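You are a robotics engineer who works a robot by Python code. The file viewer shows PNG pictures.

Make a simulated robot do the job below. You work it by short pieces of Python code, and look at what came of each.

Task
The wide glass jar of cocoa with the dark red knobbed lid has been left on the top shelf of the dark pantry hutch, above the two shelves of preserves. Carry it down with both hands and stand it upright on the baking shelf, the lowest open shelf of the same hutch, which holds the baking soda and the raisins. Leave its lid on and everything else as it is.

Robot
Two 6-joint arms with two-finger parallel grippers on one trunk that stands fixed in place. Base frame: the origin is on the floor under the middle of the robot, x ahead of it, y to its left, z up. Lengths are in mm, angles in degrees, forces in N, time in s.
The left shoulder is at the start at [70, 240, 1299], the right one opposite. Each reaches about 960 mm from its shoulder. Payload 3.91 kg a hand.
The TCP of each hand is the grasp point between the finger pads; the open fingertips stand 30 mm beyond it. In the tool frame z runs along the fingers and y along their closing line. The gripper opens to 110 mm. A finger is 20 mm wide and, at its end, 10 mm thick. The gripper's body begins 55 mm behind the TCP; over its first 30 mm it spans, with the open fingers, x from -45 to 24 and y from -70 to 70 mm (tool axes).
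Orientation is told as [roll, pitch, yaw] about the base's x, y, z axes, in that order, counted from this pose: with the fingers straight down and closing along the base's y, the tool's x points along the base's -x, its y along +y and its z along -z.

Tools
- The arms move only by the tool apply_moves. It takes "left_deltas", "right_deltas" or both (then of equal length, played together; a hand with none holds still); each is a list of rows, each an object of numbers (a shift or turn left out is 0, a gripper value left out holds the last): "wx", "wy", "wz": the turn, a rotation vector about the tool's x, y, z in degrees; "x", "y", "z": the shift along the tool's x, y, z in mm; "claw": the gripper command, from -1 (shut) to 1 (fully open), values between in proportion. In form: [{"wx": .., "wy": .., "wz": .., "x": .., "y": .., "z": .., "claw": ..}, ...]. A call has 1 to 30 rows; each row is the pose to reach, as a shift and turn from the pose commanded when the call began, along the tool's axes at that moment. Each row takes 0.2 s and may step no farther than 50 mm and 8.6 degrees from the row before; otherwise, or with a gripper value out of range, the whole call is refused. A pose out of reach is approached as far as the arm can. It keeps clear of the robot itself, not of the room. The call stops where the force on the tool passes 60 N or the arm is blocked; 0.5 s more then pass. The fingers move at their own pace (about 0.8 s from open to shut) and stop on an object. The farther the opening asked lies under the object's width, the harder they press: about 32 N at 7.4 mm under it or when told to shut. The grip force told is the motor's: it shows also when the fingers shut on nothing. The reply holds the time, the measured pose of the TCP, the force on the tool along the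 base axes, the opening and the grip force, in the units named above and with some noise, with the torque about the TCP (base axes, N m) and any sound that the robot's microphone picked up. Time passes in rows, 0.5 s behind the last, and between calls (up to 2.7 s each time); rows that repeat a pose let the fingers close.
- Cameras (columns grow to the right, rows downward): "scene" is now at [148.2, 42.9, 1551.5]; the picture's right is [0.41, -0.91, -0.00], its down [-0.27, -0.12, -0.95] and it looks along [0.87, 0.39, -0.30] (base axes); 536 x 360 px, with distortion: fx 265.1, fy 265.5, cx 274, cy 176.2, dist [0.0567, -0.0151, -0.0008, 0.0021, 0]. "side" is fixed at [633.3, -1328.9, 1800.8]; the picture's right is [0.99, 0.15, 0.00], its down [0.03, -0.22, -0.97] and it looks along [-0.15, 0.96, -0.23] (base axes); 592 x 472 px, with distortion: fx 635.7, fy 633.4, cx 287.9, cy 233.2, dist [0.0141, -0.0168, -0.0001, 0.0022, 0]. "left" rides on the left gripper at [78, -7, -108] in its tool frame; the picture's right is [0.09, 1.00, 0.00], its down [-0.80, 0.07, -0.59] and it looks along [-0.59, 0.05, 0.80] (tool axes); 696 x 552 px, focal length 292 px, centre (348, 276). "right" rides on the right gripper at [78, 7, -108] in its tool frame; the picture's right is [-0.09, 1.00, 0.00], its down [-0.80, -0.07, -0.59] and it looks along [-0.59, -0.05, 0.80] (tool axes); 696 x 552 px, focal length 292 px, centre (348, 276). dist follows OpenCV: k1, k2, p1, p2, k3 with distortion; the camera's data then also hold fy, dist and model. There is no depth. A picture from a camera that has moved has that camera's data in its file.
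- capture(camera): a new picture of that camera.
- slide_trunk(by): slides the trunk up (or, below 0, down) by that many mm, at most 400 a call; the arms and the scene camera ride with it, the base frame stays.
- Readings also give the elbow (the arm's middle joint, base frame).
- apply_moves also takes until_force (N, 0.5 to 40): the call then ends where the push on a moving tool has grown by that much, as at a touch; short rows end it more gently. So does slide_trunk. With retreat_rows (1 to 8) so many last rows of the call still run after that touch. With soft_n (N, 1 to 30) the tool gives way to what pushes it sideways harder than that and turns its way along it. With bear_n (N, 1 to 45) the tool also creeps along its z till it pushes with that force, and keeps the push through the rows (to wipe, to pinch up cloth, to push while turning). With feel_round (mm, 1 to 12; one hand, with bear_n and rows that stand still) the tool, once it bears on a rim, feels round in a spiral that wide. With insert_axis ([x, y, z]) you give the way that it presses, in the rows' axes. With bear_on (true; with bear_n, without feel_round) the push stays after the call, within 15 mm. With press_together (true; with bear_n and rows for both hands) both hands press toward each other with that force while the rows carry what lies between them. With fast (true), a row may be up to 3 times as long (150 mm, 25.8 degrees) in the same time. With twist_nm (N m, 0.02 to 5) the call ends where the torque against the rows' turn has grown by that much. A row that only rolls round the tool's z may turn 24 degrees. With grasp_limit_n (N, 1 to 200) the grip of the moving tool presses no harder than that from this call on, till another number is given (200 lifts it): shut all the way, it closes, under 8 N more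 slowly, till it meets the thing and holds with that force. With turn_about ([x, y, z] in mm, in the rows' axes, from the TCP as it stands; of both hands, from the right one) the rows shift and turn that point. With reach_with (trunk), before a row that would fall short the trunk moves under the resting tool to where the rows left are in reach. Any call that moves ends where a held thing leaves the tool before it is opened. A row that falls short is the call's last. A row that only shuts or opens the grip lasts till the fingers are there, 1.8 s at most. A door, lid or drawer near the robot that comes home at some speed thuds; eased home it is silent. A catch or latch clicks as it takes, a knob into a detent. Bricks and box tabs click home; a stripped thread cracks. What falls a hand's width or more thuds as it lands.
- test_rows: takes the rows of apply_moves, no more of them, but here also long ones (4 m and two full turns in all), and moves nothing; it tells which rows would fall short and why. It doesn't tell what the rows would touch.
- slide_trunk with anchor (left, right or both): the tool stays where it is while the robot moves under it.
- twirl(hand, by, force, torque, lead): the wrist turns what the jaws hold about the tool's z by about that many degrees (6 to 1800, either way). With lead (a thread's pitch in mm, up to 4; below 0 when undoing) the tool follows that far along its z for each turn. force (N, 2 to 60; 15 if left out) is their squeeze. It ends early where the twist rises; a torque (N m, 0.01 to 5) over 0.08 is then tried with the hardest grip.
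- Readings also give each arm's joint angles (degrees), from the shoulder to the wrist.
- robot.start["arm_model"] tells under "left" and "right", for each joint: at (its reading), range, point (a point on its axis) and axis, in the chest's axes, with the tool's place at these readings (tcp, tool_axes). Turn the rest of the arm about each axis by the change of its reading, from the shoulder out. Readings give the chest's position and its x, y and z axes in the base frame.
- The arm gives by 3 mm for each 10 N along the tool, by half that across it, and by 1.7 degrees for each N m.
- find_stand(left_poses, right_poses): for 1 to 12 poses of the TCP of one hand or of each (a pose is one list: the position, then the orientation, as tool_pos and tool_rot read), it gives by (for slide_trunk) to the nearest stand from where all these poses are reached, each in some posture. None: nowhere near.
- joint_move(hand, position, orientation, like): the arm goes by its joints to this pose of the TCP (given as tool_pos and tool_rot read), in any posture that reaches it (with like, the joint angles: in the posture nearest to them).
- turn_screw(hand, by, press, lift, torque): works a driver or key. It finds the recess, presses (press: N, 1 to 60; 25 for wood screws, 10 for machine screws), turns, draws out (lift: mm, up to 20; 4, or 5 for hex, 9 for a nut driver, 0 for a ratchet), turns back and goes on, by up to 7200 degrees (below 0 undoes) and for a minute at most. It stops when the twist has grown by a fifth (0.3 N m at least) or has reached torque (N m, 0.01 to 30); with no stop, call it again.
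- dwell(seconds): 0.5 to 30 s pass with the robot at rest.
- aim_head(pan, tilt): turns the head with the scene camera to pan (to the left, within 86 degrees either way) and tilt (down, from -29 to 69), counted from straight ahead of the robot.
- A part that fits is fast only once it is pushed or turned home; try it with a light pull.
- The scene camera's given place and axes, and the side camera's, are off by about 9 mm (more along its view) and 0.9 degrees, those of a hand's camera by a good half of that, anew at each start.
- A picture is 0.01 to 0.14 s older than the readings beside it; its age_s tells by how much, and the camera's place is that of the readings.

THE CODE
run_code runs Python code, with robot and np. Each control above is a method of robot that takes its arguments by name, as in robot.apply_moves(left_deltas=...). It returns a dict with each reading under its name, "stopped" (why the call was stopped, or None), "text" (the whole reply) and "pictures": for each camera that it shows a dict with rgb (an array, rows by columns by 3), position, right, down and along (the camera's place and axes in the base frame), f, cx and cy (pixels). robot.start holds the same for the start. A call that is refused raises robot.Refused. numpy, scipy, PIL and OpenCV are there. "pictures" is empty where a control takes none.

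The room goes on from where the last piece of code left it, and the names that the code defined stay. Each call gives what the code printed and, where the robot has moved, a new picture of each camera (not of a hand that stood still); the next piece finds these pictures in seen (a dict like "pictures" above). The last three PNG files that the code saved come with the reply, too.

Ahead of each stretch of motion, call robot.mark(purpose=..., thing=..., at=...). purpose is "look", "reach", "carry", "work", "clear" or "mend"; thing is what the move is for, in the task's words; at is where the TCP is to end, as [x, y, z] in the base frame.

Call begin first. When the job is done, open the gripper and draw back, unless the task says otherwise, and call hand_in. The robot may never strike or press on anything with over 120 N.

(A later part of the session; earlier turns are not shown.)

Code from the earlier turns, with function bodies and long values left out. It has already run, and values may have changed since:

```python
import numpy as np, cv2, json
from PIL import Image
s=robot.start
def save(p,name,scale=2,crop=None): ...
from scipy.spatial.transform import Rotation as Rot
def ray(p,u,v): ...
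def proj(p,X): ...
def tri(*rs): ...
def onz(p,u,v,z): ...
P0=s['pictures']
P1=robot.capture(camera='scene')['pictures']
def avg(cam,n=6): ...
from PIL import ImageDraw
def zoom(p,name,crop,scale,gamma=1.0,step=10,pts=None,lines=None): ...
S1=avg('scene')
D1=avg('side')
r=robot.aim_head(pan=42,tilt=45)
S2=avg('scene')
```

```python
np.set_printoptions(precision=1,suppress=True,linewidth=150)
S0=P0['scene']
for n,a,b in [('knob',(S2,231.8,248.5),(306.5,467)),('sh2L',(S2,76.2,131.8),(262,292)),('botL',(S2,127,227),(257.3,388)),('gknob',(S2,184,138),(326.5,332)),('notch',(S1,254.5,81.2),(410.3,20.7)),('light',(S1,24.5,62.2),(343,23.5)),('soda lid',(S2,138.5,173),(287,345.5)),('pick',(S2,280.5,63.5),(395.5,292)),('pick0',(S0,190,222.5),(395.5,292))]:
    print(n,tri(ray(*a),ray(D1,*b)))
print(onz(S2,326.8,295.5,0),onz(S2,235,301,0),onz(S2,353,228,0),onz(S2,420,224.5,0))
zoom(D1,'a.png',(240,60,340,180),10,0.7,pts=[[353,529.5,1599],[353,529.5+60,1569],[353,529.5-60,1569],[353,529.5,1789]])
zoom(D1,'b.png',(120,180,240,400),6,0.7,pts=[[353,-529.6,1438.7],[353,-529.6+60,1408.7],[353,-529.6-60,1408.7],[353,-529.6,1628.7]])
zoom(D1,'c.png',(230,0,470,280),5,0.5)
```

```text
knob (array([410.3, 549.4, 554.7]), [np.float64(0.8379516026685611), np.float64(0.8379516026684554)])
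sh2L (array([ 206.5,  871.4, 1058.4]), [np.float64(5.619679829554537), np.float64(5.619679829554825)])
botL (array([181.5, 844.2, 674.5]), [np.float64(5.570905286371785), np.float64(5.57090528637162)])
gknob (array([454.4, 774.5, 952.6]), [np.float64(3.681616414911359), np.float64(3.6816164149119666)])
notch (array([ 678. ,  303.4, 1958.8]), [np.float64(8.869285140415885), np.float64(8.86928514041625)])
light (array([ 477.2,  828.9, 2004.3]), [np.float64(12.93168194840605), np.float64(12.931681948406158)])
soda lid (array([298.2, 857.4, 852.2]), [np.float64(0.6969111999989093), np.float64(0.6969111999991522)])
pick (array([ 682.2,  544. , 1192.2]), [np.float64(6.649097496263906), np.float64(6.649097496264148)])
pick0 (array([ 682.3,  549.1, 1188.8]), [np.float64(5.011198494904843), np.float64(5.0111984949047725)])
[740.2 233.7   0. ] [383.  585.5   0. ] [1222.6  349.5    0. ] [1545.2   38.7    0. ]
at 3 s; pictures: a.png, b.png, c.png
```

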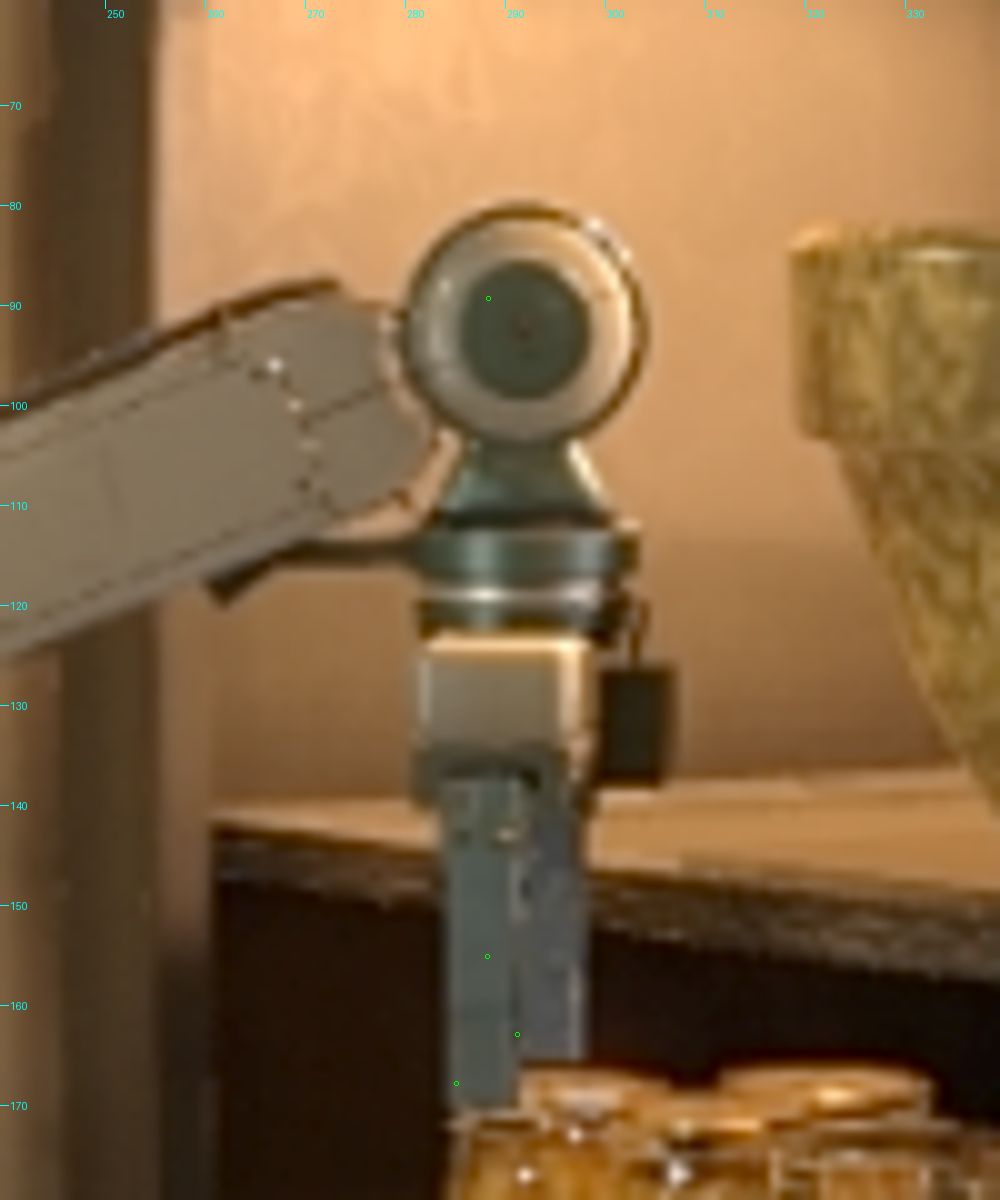

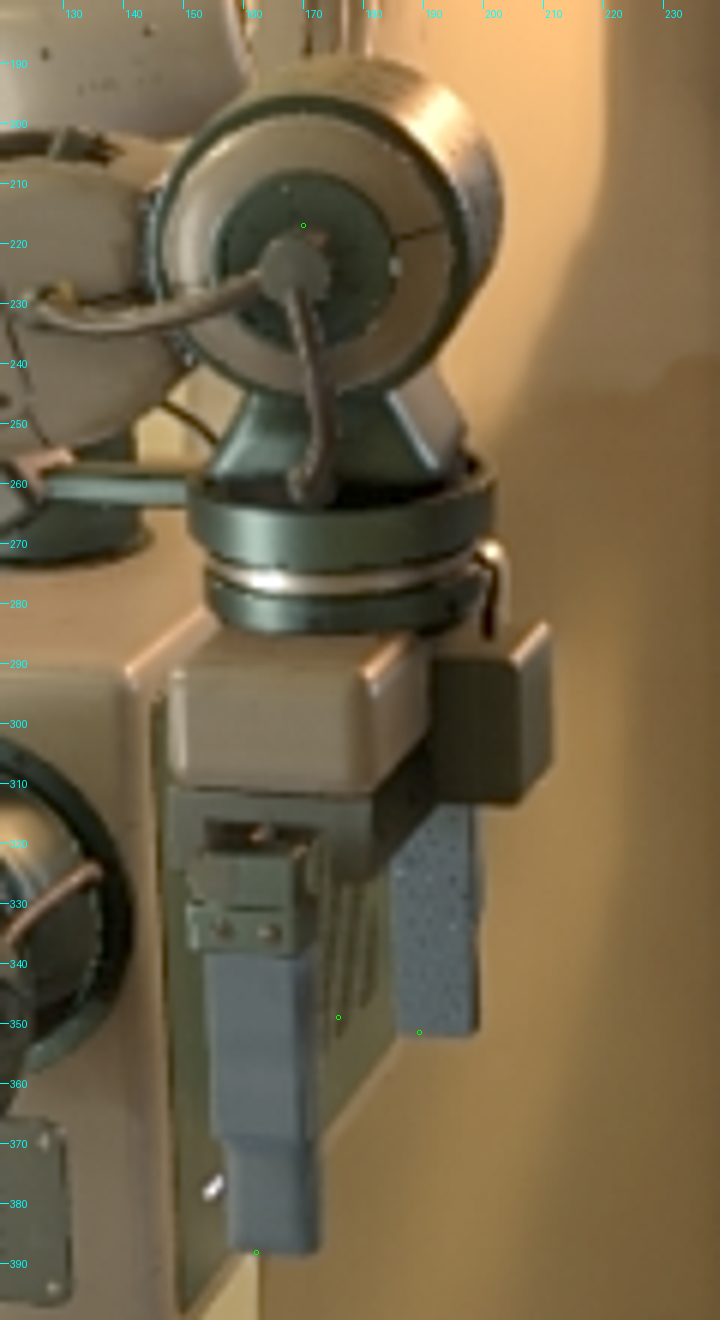

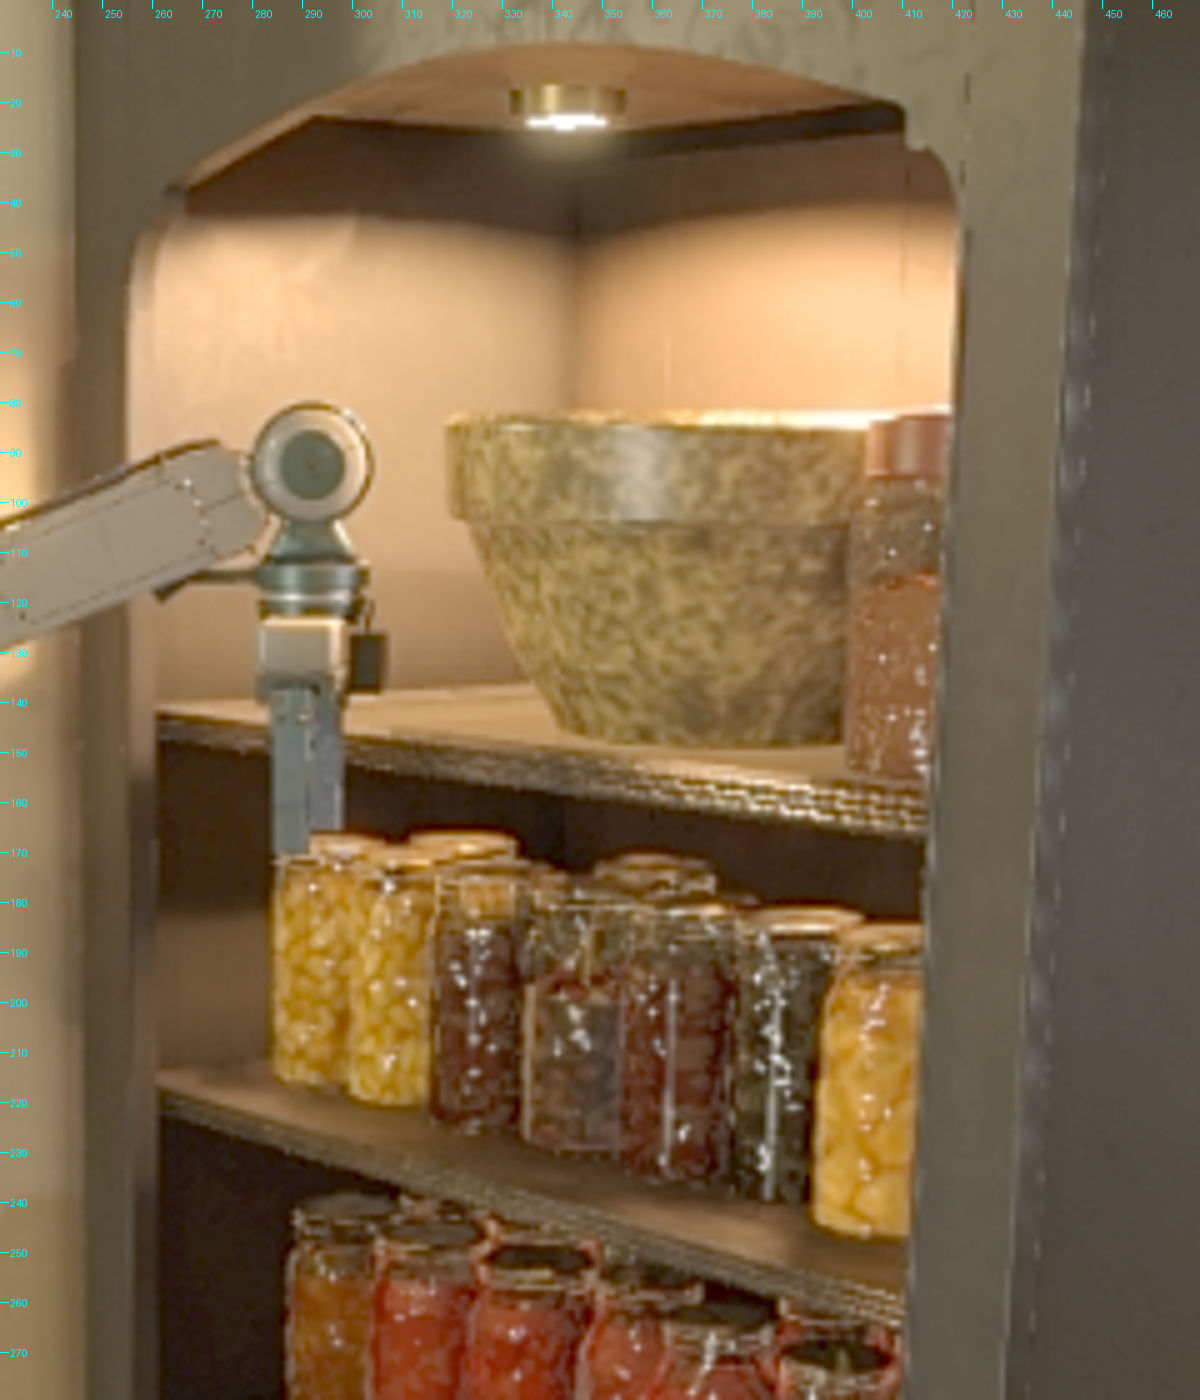

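```python
L0=avg('left',4)
zoom(S2,'a.png',(100,110,360,270),6,0.5)
zoom(S1,'b.png',(0,60,190,290),6,0.6,pts=[[353+dx,529.5+dy,1569] for dx in(-10,10) for dy in (-65,-55,55,65)]+[[353,529.5,1789]])
zoom(L0,'c.png',(200,0,696,420),3,0.55,step=20)
```

```text
at 3 s; pictures: a.png, b.png, c.png
```

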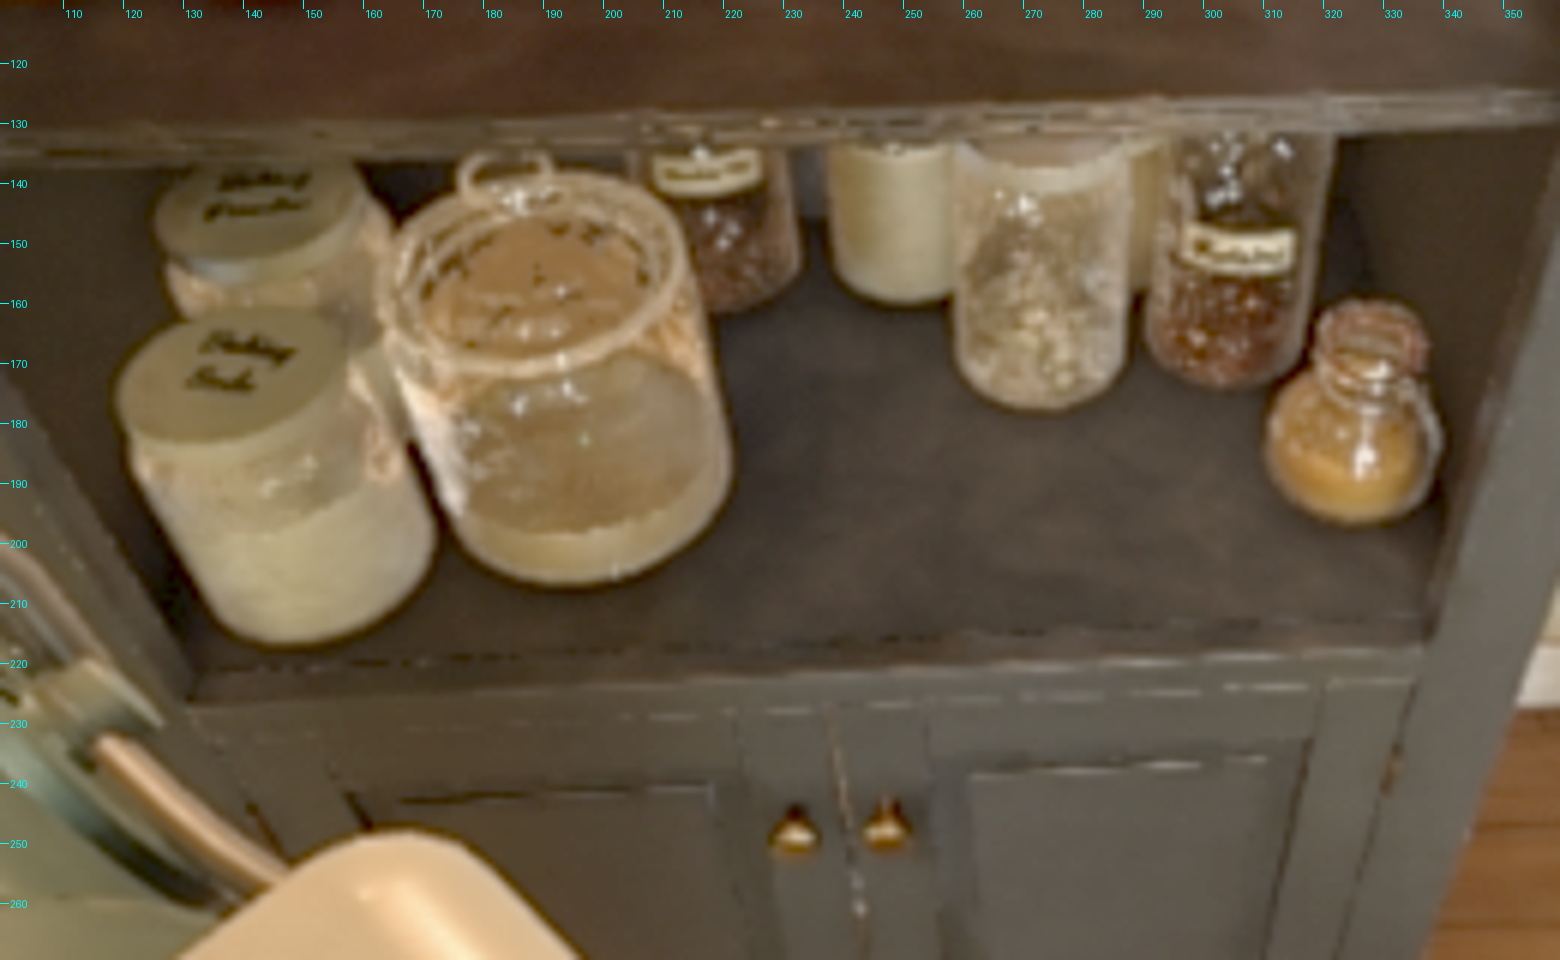

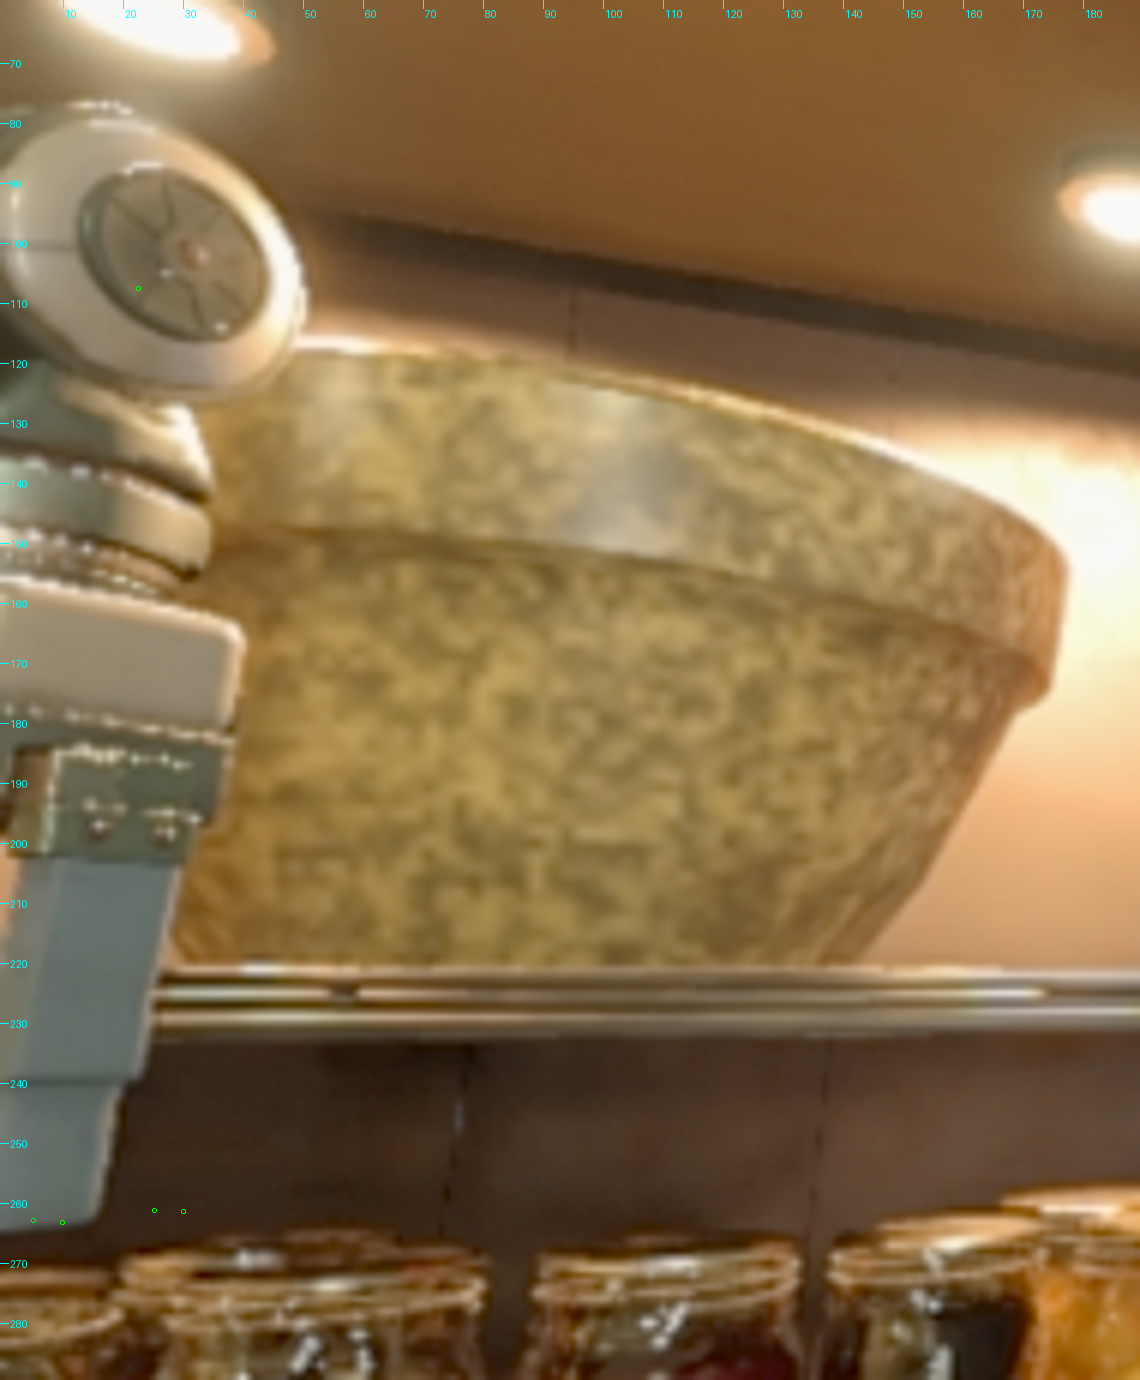

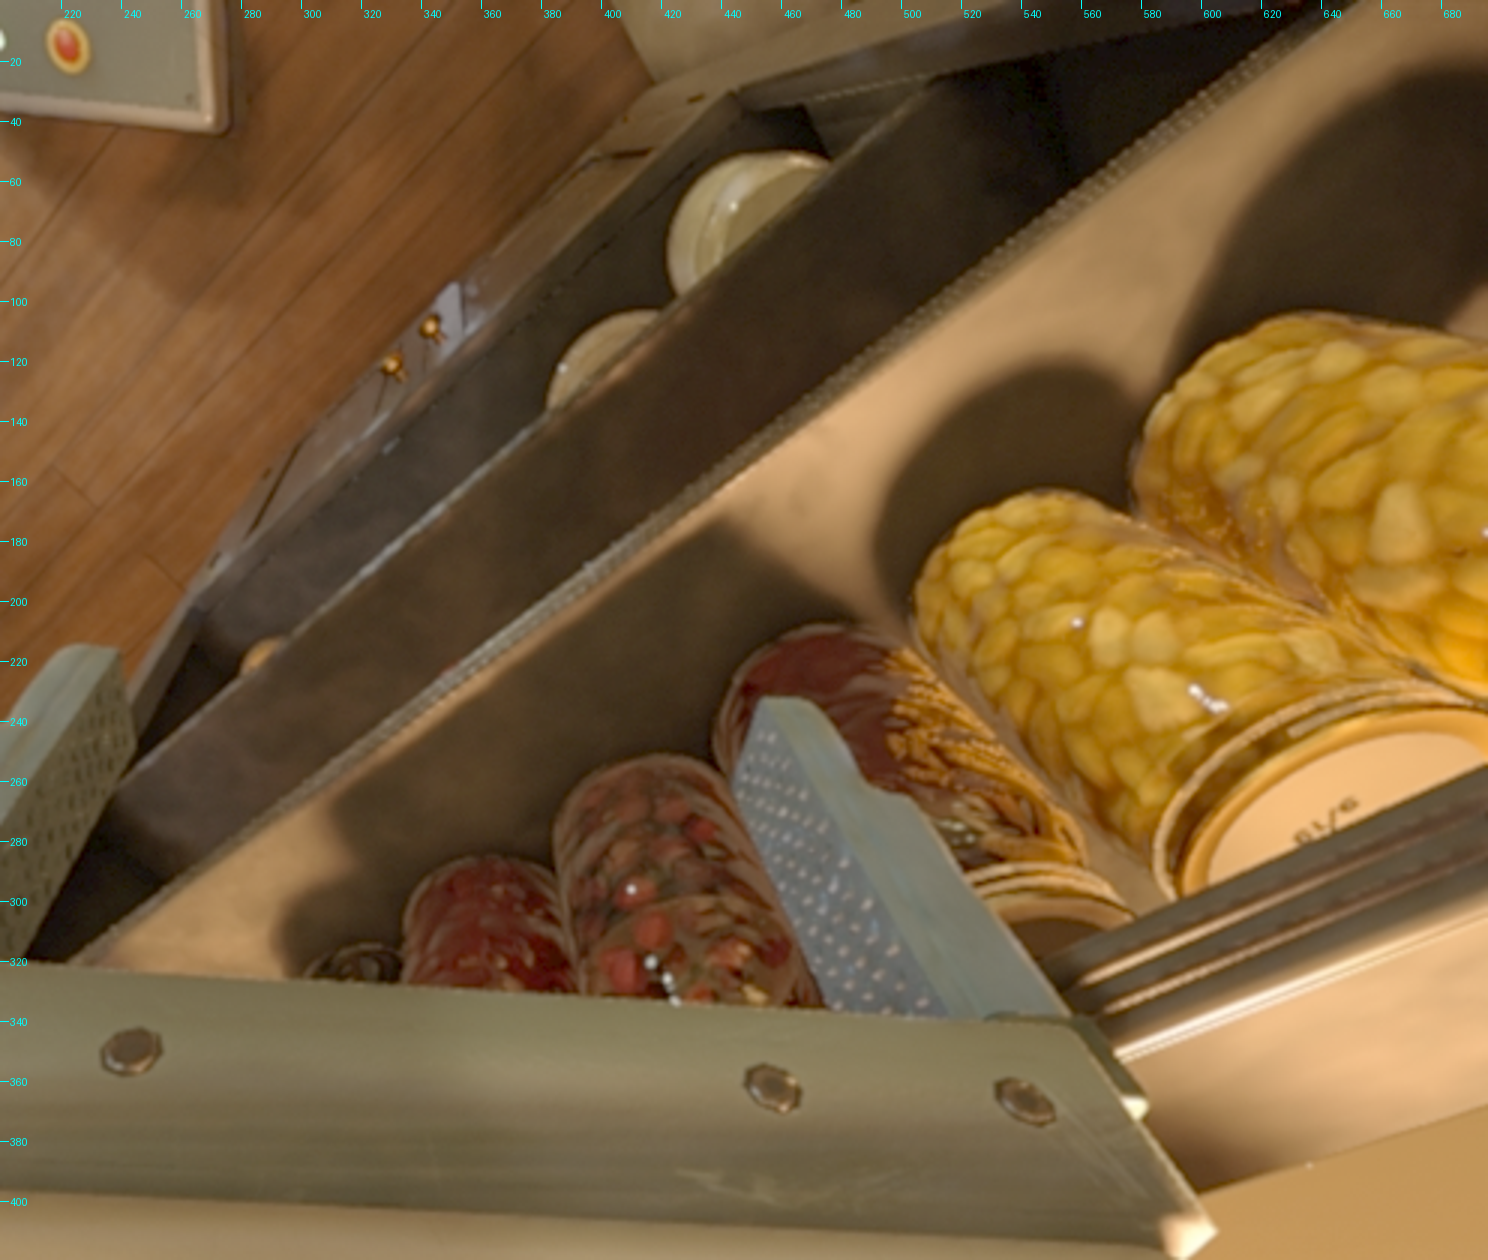

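```python
from scipy.optimize import least_squares
for p,c in [(S0,'scene'),(S1,'scene'),(S2,'scene'),(D1,'side'),(L0,'left'),(P0['right'],'right')]: p['cam']=c
def corr(p,q):
    c=p['cam']; M=np.stack([p['right'],p['down'],p['along']],1)
    w=np.radians([q[c+'_r%d'%i] for i in range(3)]); t=np.array([q[c+'_t%d'%i] for i in range(3)])
    M2=M@Rot.from_rotvec(w).as_matrix()
    o=dict(p);o['right'],o['down'],o['along']=M2.T;o['position']=p['position']+M@t;return o
def H(q,a,b,z):
    t=np.radians(q['th']);return np.array([a*np.cos(t)-b*np.sin(t),a*np.sin(t)+b*np.cos(t),z])
Z=np.array([0,0,1.])
Q=dict(th=45,af=695,ash=725,bL=465,bR=-295,bRo=-358,bLo=530,z1=690,z2=1060,z3=1370,z4=1630,tsh=22,ak=675,bk1=98,bk2=40,zk=555,
       ja=810,jb=-190,jr=77,lr=68,zl0=1785,zl1=1815,bn=-265,zn=1958,ab=1100,bwR=-340,bwL=510,zc=2020,wa=900,wb=150,wr=190,wz=1810)
for c in ['scene','side','left','right']:
    for i in range(3): Q[c+'_r%d'%i]=0;Q[c+'_t%d'%i]=0
OB=[]
def pt(p,uv,f,w=1): OB.append(('pt',p,uv,f,w))
def ln(p,uvs,f,w=1):
    for uv in uvs: OB.append(('ln',p,uv,f,w))
def cyl(p,uvs,f,w=1):
    for uv in uvs: OB.append(('cyl',p,uv,f,w))
def circ(p,uvs,f,w=1):
    for uv in uvs: OB.append(('circ',p,uv,f,w))
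def free(name,X):
    for i in range(3): Q[name+str(i)]=X[i]
    return lambda q:np.array([q[name+str(i)] for i in range(3)])
hl=lambda a,z,dz=None:(lambda q:(H(q,q[a],0,(q[z] if z else 0)-(q[dz] if dz else 0)),H(q,0,1,0)))
vl=lambda a,b:(lambda q:(H(q,q[a],q[b],0),Z))
zp=lambda crop,sc,*xy:[(crop[0]+x/sc-.5,crop[1]+y/sc-.5) for x,y in xy]
# known finger tips
pt(D1,(287.5,170.3),lambda q:np.array([353,529.5-62,1569]));pt(D1,(294.2,165.7),lambda q:np.array([353,529.5+56,1569]))
pt(D1,(164.8,388.3),lambda q:np.array([353.2,-529.6-64,1408.7]));pt(D1,(191.8,352),lambda q:np.array([353.2,-529.6+55,1408.7]))
k1=lambda q:H(q,q['ak'],q['bk1'],q['zk']);k2=lambda q:H(q,q['ak'],q['bk2'],q['zk'])
pt(S2,(231.8,248.7),k1);pt(D1,(306,467),k1);pt(L0,(343,108.5),k1);pt(S2,(247,248.2),k2);pt(L0,(330,121),k2)
f=free('gk',[454,774,952]);pt(S2,(184,139),f,.7);pt(D1,(326.5,332),f,.7)
f=free('sl',[298,857,852]);pt(S2,(138,172),f,.7);pt(D1,(287,344.8),f,.7)
f=free('pk',[682,546,1190]);pt(S2,(280.5,63.5),f,.7);pt(S0,(190,222.5),f,.7);pt(D1,(395.5,292),f,.7)
f=free('li',[477,829,2004]);pt(S1,(24.5,62.2),f,.7);pt(D1,(343,23.5),f,.7)
f=lambda q:H(q,q['af'],q['bn'],q['zn']);pt(S1,(255.5,80.5),f,.7);pt(D1,(410.3,20.3),f,.7)
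# bottom shelf front edge
ln(S2,[(135,227.2),(200,224),(250,221.6),(300,219),(330,217.7)],hl('af','z1'))
ln(D1,zp((240,260),6,(160,815),(430,1012),(600,1132),(740,1232)),hl('af','z1'))
ln(L0,zp((200,0),3,(225,565),(380,425),(560,250),(720,100)),hl('af','z1'),.6)
ln(S2,[(235,301),(326,295.5),(280,298)],hl('af',None),.5)
# shelf 2
ln(S2,[(110,137.8),(170,135.8),(250,132.8),(340,131.5)],hl('ash','z2','tsh'),.7)
ln(S2,[(110,130.6),(170,129),(250,127.2),(340,124.8)],hl('ash','z2'),.7)
ln(D1,zp((240,260),6,(200,215),(500,352),(800,487),(950,553)),hl('ash','z2'),.7)
ln(D1,zp((240,260),6,(200,247),(500,388),(800,524),(950,594)),hl('ash','z2','tsh'),.7)
ln(L0,zp((200,0),3,(125,780),(370,563),(680,293),(900,100)),hl('ash','z2','tsh'),.6)
# shelf 3
ln(S0,zp((0,0),3,(20,640),(300,606),(600,571),(820,544)),hl('ash','z3','tsh'),.7)
ln(D1,zp((230,0),5,(170,1100),(400,1170),(700,1263),(890,1322)),hl('ash','z3','tsh'),.5)
ln(L0,zp((200,0),3,(100,935),(450,668),(850,355),(1280,30)),hl('ash','z3','tsh'),.5)
# shelf 4
ln(S1,[(40,220.3),(100,220.5),(170,220.7),(260,221.5)],hl('ash','z4'))
ln(S1,[(40,232.8),(100,232.3),(170,231.5),(260,230.3)],hl('ash','z4','tsh'))
ln(S0,zp((0,0),3,(100,103),(500,134),(820,158)),hl('ash','z4'),.7)
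ln(D1,[(262,146.5),(310,154.5),(350,159.5),(410,167)],hl('ash','z4','tsh'),.7)
ln(L0,zp((200,0),3,(1140,915),(1480,768)),hl('ash','z4','tsh'),.2)
ln(L0,zp((200,0),3,(1130,1062),(1480,917)),hl('ash','z4'),.1)
# stiles
ln(S1,[(270.8,115),(271,170),(271.3,240),(271.5,340)],vl('af','bR'))
ln(S1,[(293.8,115),(295,170),(297.2,240),(299,340)],vl('af','bRo'))
ln(S0,zp((0,0),3,(857,50),(850,500),(845,1000)),vl('af','bR'));ln(S0,zp((0,0),3,(941,50),(920,500),(903,1000)),vl('af','bRo'))
ln(S2,zp((0,0),3,(1310,15),(1150,430),(1060,670),(985,880)),vl('af','bRo'),.7)
ln(D1,[(420.8,55),(417.5,120),(414.5,180),(406,335),(402.5,420)],vl('af','bR'))
ln(D1,[(443.5,55),(440,120),(436.5,180),(427.5,335),(422,430)],vl('af','bRo'),.7)
ln(D1,[(255,70),(255.3,150),(256.3,300),(257.2,380)],vl('af','bL'))
ln(D1,[(244.5,40),(246,200),(248,400)],vl('af','bLo'),.7)
pt(S2,(128,227.5),lambda q:H(q,q['af'],q['bL'],q['z1']),.5);pt(L0,(443.5,29.5),lambda q:H(q,q['af'],q['bL'],q['z1']),.5)
# back corners
pt(S1,(237,124.5),lambda q:H(q,q['ab'],q['bwR'],q['zc']),.7);ln(S1,[(234.7,240)],vl('ab','bwR'),.7)
ln(S1,[(60,95),(180,116)],hl('ab','zc'),.5)
ln(D1,[(345,45),(344.5,70)],vl('ab','bwL'),.5);ln(D1,[(360,25),(405,19.7)],hl('ab','zc'),.5)
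# jar
J=lambda r:(lambda q:(H(q,q['ja'],q['jb'],0),q[r]))
cyl(S1,[(192.9,178),(191.4,215),(255.8,178),(255.6,215)],J('jr'));cyl(D1,[(399,115),(398,145)],J('jr'))
cyl(S1,[(196.8,155),(254,158)],J('lr'));cyl(D1,[(402.5,89)],J('lr'))
C=lambda z:(lambda q:(H(q,q['ja'],q['jb'],q[z]),q['lr']))
circ(S1,[(225,155),(228,169.3)],C('zl0'));circ(D1,[(412,95)],C('zl0'));circ(S1,[(225,143.2)],C('zl1'));circ(D1,[(406,83.3)],C('zl1'))
W=lambda q:(H(q,q['wa'],q['wb'],q['wz']),q['wr'])
circ(S1,[(55,116.5),(90,120),(130,128.5),(165,143),(177.3,154)],W,.7);cyl(D1,[(318.3,85)],W);circ(D1,[(360,84.5)],W,.5)
ang=np.linspace(0,2*np.pi,721);CS=np.stack([np.cos(ang),np.sin(ang),0*ang],1)
def resid(x,keys,detail=False):
    q=dict(zip(keys,x));R=[];cache={};det=[]
    for t,p,uv,f,w in OB:
        if id(p) not in cache: cache[id(p)]=corr(p,q)
        c=cache[id(p)]
        if t=='pt': r=list(proj(c,f(q))[0]-uv)
        else:
            o,d=ray(c,*uv)
            if t=='ln':
                X,e=f(q);n=np.cross(X-o,e);n/=np.linalg.norm(n);r=[n@d*c['f']]
            elif t=='cyl':
                X,rr=f(q);n=np.cross(d,Z);n/=np.linalg.norm(n);r=[(abs(n@(X-o))-rr)/np.linalg.norm((X-o)[:2])*np.linalg.norm(d[:2])*c['f']]
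            else:
                X,rr=f(q);V=X+rr*CS-o;V/=np.linalg.norm(V,axis=1)[:,None];i=np.argmax(V[:-1]@d)
                n=np.cross(V[i],V[i+1]-V[i-1 if i else -2]);n/=np.linalg.norm(n);r=[n@d*c['f']]
        R+=[w*a for a in r];det.append((t,p['cam'],np.round(uv,1),np.round(r,1)))
    for c,k in [('scene',1),('side',1),('left',.55),('right',.55)]:
        for i in range(3): R+=[q[c+'_r%d'%i]/(.52*k)*.7,q[c+'_t%d'%i]/((4.5 if i<2 else 7)*k)*.7]
    R+=[((q['bLo']-q['bL'])-(q['bR']-q['bRo']))/3,((q['bwL']-q['bL'])-(q['bR']-q['bwR']))/3,((q['bk1']+q['bk2'])-(q['bL']+q['bR']))/4]
    return det if detail else np.array(R)
def solve():
    keys=list(Q);r=least_squares(resid,[Q[k] for k in keys],args=(keys,),loss='soft_l1',x_scale='jac',max_nfev=40)
    Q.update(zip(keys,r.x));sd=np.sqrt(np.diag(np.linalg.pinv(r.jac.T@r.jac)))*.7
    print('; '.join('%s %.1f±%.1f'%(k,Q[k],e) for k,e in zip(keys,sd)))
    for d in resid(r.x,keys,True):
        if np.abs(d[3]).max()>1.6: print(d)
import time;t=time.time();solve();print(time.time()-t)
```

```text
th 44.8±0.2; af 681.8±2.8; ash 702.3±2.7; bL 409.4±6.2; bR -310.5±3.2; bRo -374.4±3.3; bLo 472.8±6.6; z1 715.4±4.3; z2 1099.8±2.7; z3 1367.7±2.4; z4 1625.1±1.5; tsh 20.2±0.9; ak 658.2±3.4; bk1 79.5±4.7; bk2 20.8±4.6; zk 581.9±5.3; ja 810.0±3.7; jb -234.7±3.5; jr 80.4±1.1; lr 74.8±1.3; zl0 1782.0±1.9; zl1 1811.9±2.0; bn -270.5±3.7; zn 1958.4±2.5; ab 1096.1±8.4; bwR -343.2±6.4; bwL 442.2±6.9; zc 2018.0±3.9; wa 897.2±25.0; wb 61.5±11.6; wr 178.4±12.8; wz 1814.6±4.9; scene_r0 -0.2±0.2; scene_t0 -1.2±3.4; scene_r1 1.0±0.2; scene_t1 2.1±2.5; scene_r2 0.1±0.1; scene_t2 5.7±2.0; side_r0 0.3±0.1; side_t0 -3.3±1.9; side_r1 -0.1±0.1; side_t1 5.0±2.4; side_r2 -0.4±0.1; side_t2 -3.3±4.1; left_r0 -0.1±0.2; left_t0 1.2±2.5; left_r1 -0.0±0.2;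 left_t1 0.3±2.1; left_r2 0.3±0.2; left_t2 3.6±3.1; right_r0 -0.0±0.3; right_t0 0.0±2.5; right_r1 -0.0±0.3; right_t1 -0.0±2.5; right_r2 0.0±0.3; right_t2 0.0±3.9; gk0 449.6±3.4; gk1 727.1±9.6; gk2 975.4±6.1; sl0 301.2±3.2; sl1 798.5±11.4; sl2 888.7±7.5; pk0 674.0±3.4; pk1 521.9±5.6; pk2 1201.4±3.1; li0 476.9±2.9; li1 796.1±8.1; li2 2001.1±3.5
('ln', 'side', array([263.5, 219.5]), array([2.5]))
('ln', 'side', array([309.5, 233.5]), array([2.4]))
('ln', 'side', array([369.5, 252.1]), array([2.]))
('ln', 'left', array([692.8, 255.5]), array([2.4]))
('ln', 'left', array([576.2, 353.5]), array([1.8]))
('pt', 'scene', array([128. , 227.5]), array([2.7, 0.4]))
11.184159755706787
at 3 s; pictures: none, as the robot has not moved
```

```python
AM=s['arm_model']
def fk(h,j,chestz,full=False):
    m=AM[h];R=np.eye(3);t=np.zeros(3);pts=[]
    for i in range(7):
        p=np.array(m['point'][i]);ax=np.array(m['axis'][i]);pts.append(R@p+t)
        if np.linalg.norm(ax)<.5: continue
        Ri=cv2.Rodrigues(ax/np.linalg.norm(ax)*np.radians(j[i]-m['at'][i]))[0]
        t=t+R@(p-Ri@p);R=R@Ri
    off=np.array([1.3+2.5,-.5,chestz])
    P=R@np.array(m['tcp'])+t+off;Rt=R@np.array(m['tool_axes']).T
    return (P,Rt,np.array(pts)+off) if full else (P,Rt)
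IDX=[0,1,3,4,5,6]
def ik(h,P,R,cz,j0):
    rg=np.array(AM[h]['range'])[IDX]
    def f(x):
        j=np.zeros(7);j[IDX]=x;p,r=fk(h,j,cz);return np.r_[p-P,200*cv2.Rodrigues(r@R.T)[0][:,0]]
    r=least_squares(f,np.clip(np.array(j0,float)[IDX],rg[:,0]+.01,rg[:,1]-.01),bounds=(rg[:,0],rg[:,1]),max_nfev=60)
    j=np.zeros(7);j[IDX]=r.x;return j,np.linalg.norm(r.fun)
def ikall(h,P,R,cz,n=25):
    rg=np.array(AM[h]['range']);out=[];rs=np.random.RandomState(0)
    for i in range(n):
        j,e=ik(h,P,R,cz,rs.uniform(rg[:,0],rg[:,1]))
        if e<.5 and not any(np.abs(j-k).max()<2 for k in out): out.append(j)
    return out
def HB(a,b,z): return H(Q,a,b,z)
def BH(X):
    X=np.array(X,float);t=np.radians(Q['th']);return np.stack([X[...,0]*np.cos(t)+X[...,1]*np.sin(t),-X[...,0]*np.sin(t)+X[...,1]*np.cos(t),X[...,2]],-1)
def Rtool(phi,camleft,pitch=0):
    hd=np.radians(Q['th']-phi);p=np.radians(pitch)
    z=np.array([np.cos(hd)*np.cos(p),np.sin(hd)*np.cos(p),np.sin(p)]);x=np.array([-np.sin(hd),np.cos(hd),0])*(1 if camleft else -1)
    return np.stack([x,np.cross(z,x),z],1)
R0=np.diag([-1.,1,-1])
def rpy2R(r): return Rot.from_euler('xyz',r,degrees=True).as_matrix()@R0
def R2rpy(R): return Rot.from_matrix(R@R0.T).as_euler('xyz',degrees=True)
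def UL(phi):
    hd=np.radians(Q['th']-phi);return np.array([np.cos(hd),np.sin(hd),0]),np.array([-np.sin(hd),np.cos(hd),0])
Jc=HB(Q['ja'],Q['jb'],1710)
for h,phi,sg in [('left',25,1),('right',33,-1)]:
    u,l=UL(phi)
    for cl in (True,False):
        for back in (0,150):
            P=Jc+sg*l*90-u*(10+back)
            for j in ikall(h,P,Rtool(phi,cl),1444):
                print(h,'camleft',cl,back,j,'elbow',BH(fk(h,j,1444,True)[2][3]))
c2=corr(S2,Q)
for n,uv in [('canF',(196,207)),('canR',(221.5,188)),('nutF',(273,177.8)),('nutL',(258.5,166)),('nutR',(287.5,166)),('raisF',(303,174)),('smallF',(325,196.5)),('smallL',(311,187)),('chocF',(221,161.5)),('whiteF',(251,160))]:
    print(n,BH(onz(c2,*uv,Q['z1']+4)))
```

```text
left camleft True 0 [ 73.7  27.    0.   94.7   6.3 -79.4 -83.8] elbow [ 604.1   -0.2 1361.7]
left camleft True 150 [  72.8   31.2    0.   119.1   10.3 -102.6  -78.8] elbow [ 611.8   29.2 1360.5]
left camleft False 0 [ 73.7  27.    0.   94.7   6.3 -79.4  96.2] elbow [ 604.1   -0.3 1361.6]
left camleft False 150 [  72.8   31.2    0.   119.1   10.3 -102.6  101.2] elbow [ 611.8   29.  1360.3]
canF [756.5 200.8 719.4]
canR [846.2 114.8 719.4]
nutF [891.5 -91.8 719.4]
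nutL [965.7 -33.8 719.4]
nutR [ 959.1 -158.4  719.4]
raisF [ 907.  -218.1  719.4]
smallF [ 780.4 -285.2  719.4]
smallL [ 832.3 -239.6  719.4]
chocF [1002.8  128.7  719.4]
whiteF [1006.    -1.7  719.4]
at 3 s; pictures: none, as the robot has not moved
```

```python
for phi in (20,28,35):
  for pitch in (0,10,20,30):
    u,l=UL(phi);P=Jc-l*90-u*10;R=Rtool(phi,True,pitch)
    j,e=ik('right',P,R,1444,[100,-10,0,40,0,-20,90])
    pts=fk('right',j,1444,True)[2]
    print(phi,pitch,j,round(e,1),'elbow',BH(pts[3]),'wrist',BH(pts[5]),np.linalg.norm(P-190*R[:,2]-pts[1]).round(),robot.find_stand(right_poses=[list(P)+list(R2rpy(R))]).get('text'))
```

```text
20 0 [114.9 -23.    0.    2.   55.7 -41.2  51.2] 158.8 elbow [ 231.3 -342.8 1622.5] wrist [ 546.  -457.1 1756. ] 758.0 by: None
20 10 [112.5 -23.    0.    2.   69.3 -35.3  33.5] 163.6 elbow [ 236.5 -347.9 1608. ] wrist [ 555.1 -466.2 1728.3] 750.0 by: None
20 20 [109.5 -23.    0.    2.   90.1 -32.3   8. ] 167.7 elbow [ 242.3 -353.6 1590. ] wrist [ 565. -476. 1694.] 748.0 by: None
20 30 [106.4 -23.    0.    2.  111.9 -34.2 -18.7] 170.2 elbow [ 247.4 -358.7 1571.2] wrist [ 573.7 -484.7 1658.2] 754.0 by: None
28 0 [116.4 -23.    0.    2.   48.5 -41.9  59.3] 178.8 elbow [ 228.  -339.4 1631.1] wrist [ 540.1 -451.3 1772.5] 757.0 by: None
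28 10 [113.8 -23.    0.    2.   61.8 -34.4  40.6] 184.6 elbow [ 233.8 -345.2 1615.8] wrist [ 550.4 -461.5 1743.1] 749.0 by: None
28 20 [110.3 -23.    0.    2.   86.6 -29.7   9.5] 188.6 elbow [ 240.8 -352.2 1594.6] wrist [ 562.6 -473.6 1702.9] 747.0 by: None
28 30 [106.6 -23.    0.    2.  114.4 -32.2 -24.8] 189.7 elbow [ 247.2 -358.5 1571.9] wrist [ 573.4 -484.4 1659.7] 751.0 by: None
35 0 [117.9 -23.    0.    2.   42.  -43.3  66.8] 197.8 elbow [ 224.6 -336.1 1639.3] wrist [ 534.2 -445.4 1788.1] 761.0 by: None
35 10 [115.1 -23.    0.    2.   54.2 -34.4  48.2] 204.5 elbow [ 230.9 -342.4 1623.5] wrist [ 545.4 -456.5 1758. ] 752.0 by: None
35 20 [111.  -23.    0.    2.   82.8 -27.5  11.8] 208.6 elbow [ 239.4 -350.8 1599.2] wrist [ 560.1 -471.1 1711.5] 750.0 by: None
35 30 [106.5 -23.    0.    2.  117.9 -30.8 -31.7] 208.5 elbow [ 247.2 -358.6 1571.8] wrist [ 573.5 -484.4 1659.4] 753.0 by: None
at 3 s; pictures: scene, side
```

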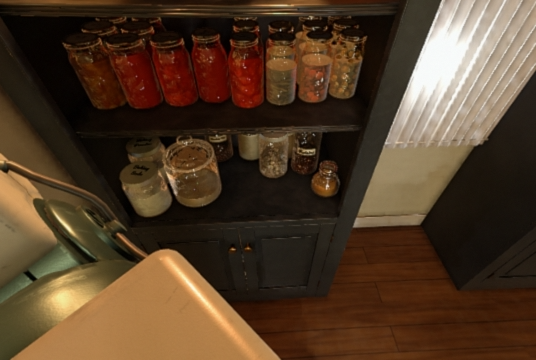

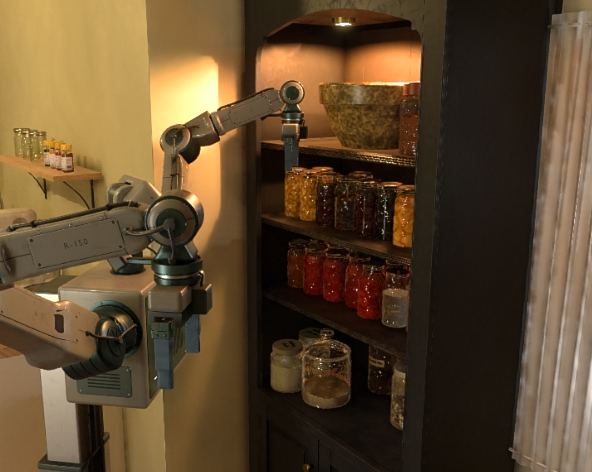

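```python
for j4 in (2,5,10,15,20,30,45,60):
    pts=fk('right',[90,-23,0,j4,0,0,0],0,True)[2];print(j4,pts[5],np.hypot(pts[5][0]-72,pts[5][2]).round(),pts[3])
def Rhd(hd,camleft=True,pitch=0): return Rtool(Q['th']-hd,camleft,pitch)
for z in (1700,800):
  for x in (600,670):
    row=[]
    for y in (200,220,230,235,240,245,250,255,260):
        r=robot.find_stand(right_poses=[[x,y,z]+list(R2rpy(Rhd(90)))]);row.append((y,r.get('by')))
    print(z,x,row)
print(r)
```

```text
2 [781.3  60.8  14.2] 709.0 [449.6 -80.   21.3]
5 [781.2  60.8  33.1] 710.0 [449.6 -80.   21.3]
10 [779.   59.8  64.5] 710.0 [449.6 -80.   21.3]
15 [774.3  57.9  95.5] 709.0 [449.6 -80.   21.3]
20 [767.1  54.8 126. ] 706.0 [449.6 -80.   21.3]
30 [745.5  45.7 184.3] 698.0 [449.6 -80.   21.3]
45 [696.6  25.  261.9] 677.0 [449.6 -80.   21.3]
60 [630.8  -2.9 323.2] 646.0 [449.6 -80.   21.3]
1700 600 [(200, 0.0), (220, None), (230, None), (235, None), (240, None), (245, None), (250, None), (255, None), (260, None)]
1700 670 [(200, 100.0), (220, None), (230, None), (235, None), (240, None), (245, None), (250, None), (255, None), (260, None)]
800 600 [(200, None), (220, None), (230, None), (235, None), (240, None), (245, None), (250, None), (255, None), (260, None)]
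800 670 [(200, None), (220, None), (230, None), (235, None), (240, None), (245, None), (250, None), (255, None), (260, None)]
{'stopped': None, 'text': 'by: None', 'by': None, 'pictures': {}}
at 3 s; pictures: scene, side
```

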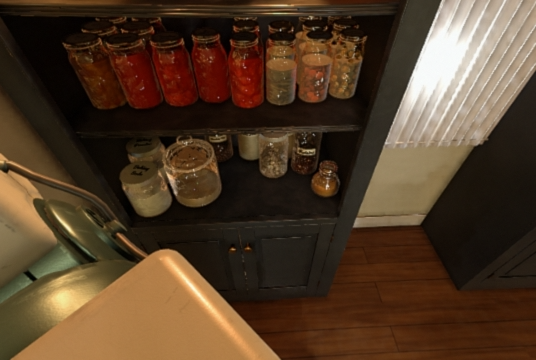

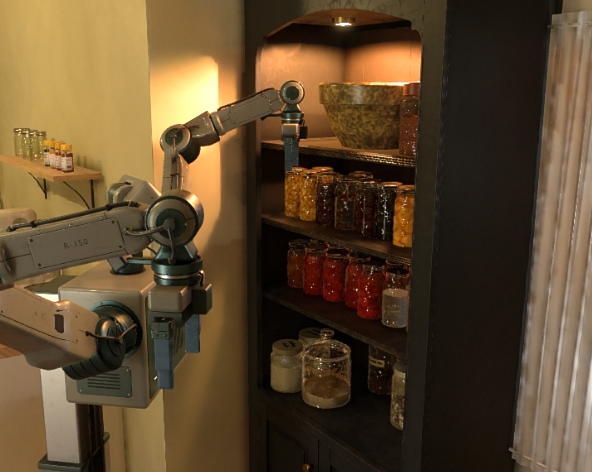

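```python
def state():
    global ST
    ST=robot.capture(camera='side');return ST
def pose(h,st=None):
    st=st or ST;return np.array(st[h+'_tool_pos'],float),rpy2R(st[h+'_tool_rot'])
def row(P0_,R0_,P,R,claw=None):
    d=R0_.T@(np.array(P)-P0_);w=Rot.from_matrix(R0_.T@R).as_rotvec(degrees=True)
    o=dict(x=float(d[0]),y=float(d[1]),z=float(d[2]),wx=float(w[0]),wy=float(w[1]),wz=float(w[2]))
    if claw is not None:o['claw']=float(claw)
    return o
state();print(ST.keys())
p0,r0=pose('right')
j0=np.array(ST['right_joint angles'])
for cl in (True,False):
    print(cl,ikall('right',np.array([660,230,1660]),Rhd(90,cl),1298))
jt=ikall('right',np.array([660,150,1660]),Rhd(90,True),1298)
print(jt)
for j1 in jt:
    rows=[row(p0,r0,*fk('right',j0+(j1-j0)*t,1298.4)) for t in np.linspace(0,1,13)[1:]]
    rows+=[row(p0,r0,[670,y,1671],Rhd(90,True)) for y in (190,200,210,220,230,240,250,260)]
    print(robot.test_rows(right_deltas=rows)['text'])
```

```text
dict_keys(['stopped', 'text', 'taken', 'pictures'])
Traceback (most recent call last):
  File "code11", line 13, in <module>
    p0,r0=pose('right')
          ~~~~^^^^^^^^^
  File "code11", line 6, in pose
    st=st or ST;return np.array(st[h+'_tool_pos'],float),rpy2R(st[h+'_tool_rot'])
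                                ~~^^^^^^^^^^^^^^^
KeyError: 'right_tool_pos'
at 3 s; pictures: none, as the robot has not moved
```

```python
ST=s
p0,r0=pose('right')
j0=np.array(ST['right_joint angles'])
for cl in (True,False):
    print(cl,ikall('right',np.array([660,230,1660]),Rhd(90,cl),1298))
jt=ikall('right',np.array([660,150,1660]),Rhd(90,True),1298)
print(jt)
for j1 in jt:
    rows=[row(p0,r0,*fk('right',j0+(j1-j0)*t,1298.4)) for t in np.linspace(0,1,13)[1:]]
    rows+=[row(p0,r0,[670,y,1671],Rhd(90,True)) for y in (190,200,210,220,230,240,250,260)]
    r=robot.test_rows(right_deltas=rows);print(r['text'],r.keys())
```

```text
True []
False []
[array([  97.8,  -17.6,    0. ,   48.7, -103.4,   78.5, -122.1]), array([ 97.8, -17.6,   0. ,  48.7,  76.6, -78.5,  57.9])]
right hand would fall short: row 8, 9, 10, 11, 12, 13, 14, 15, 16, 17, 18, 19, 20 (row 8: joint 2 at its end (1 is at the shoulder); short by 35.0 mm and 6.0 degrees; no clear posture reaches the last pose from here; with reach_with the robot looks for a place from which the rows are in reach) dict_keys(['stopped', 'text', 'right hand would fall short', 'pictures'])
right hand would fall short: row 20 (row 20: joint 2, 3 at its end (1 is at the shoulder); short by 4.0 mm and 0.0 degrees; no clear posture reaches the last pose from here; with reach_with the robot looks for a place from which the rows are in reach) dict_keys(['stopped', 'text', 'right hand would fall short', 'pictures'])
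at 3 s; pictures: scene, side
```

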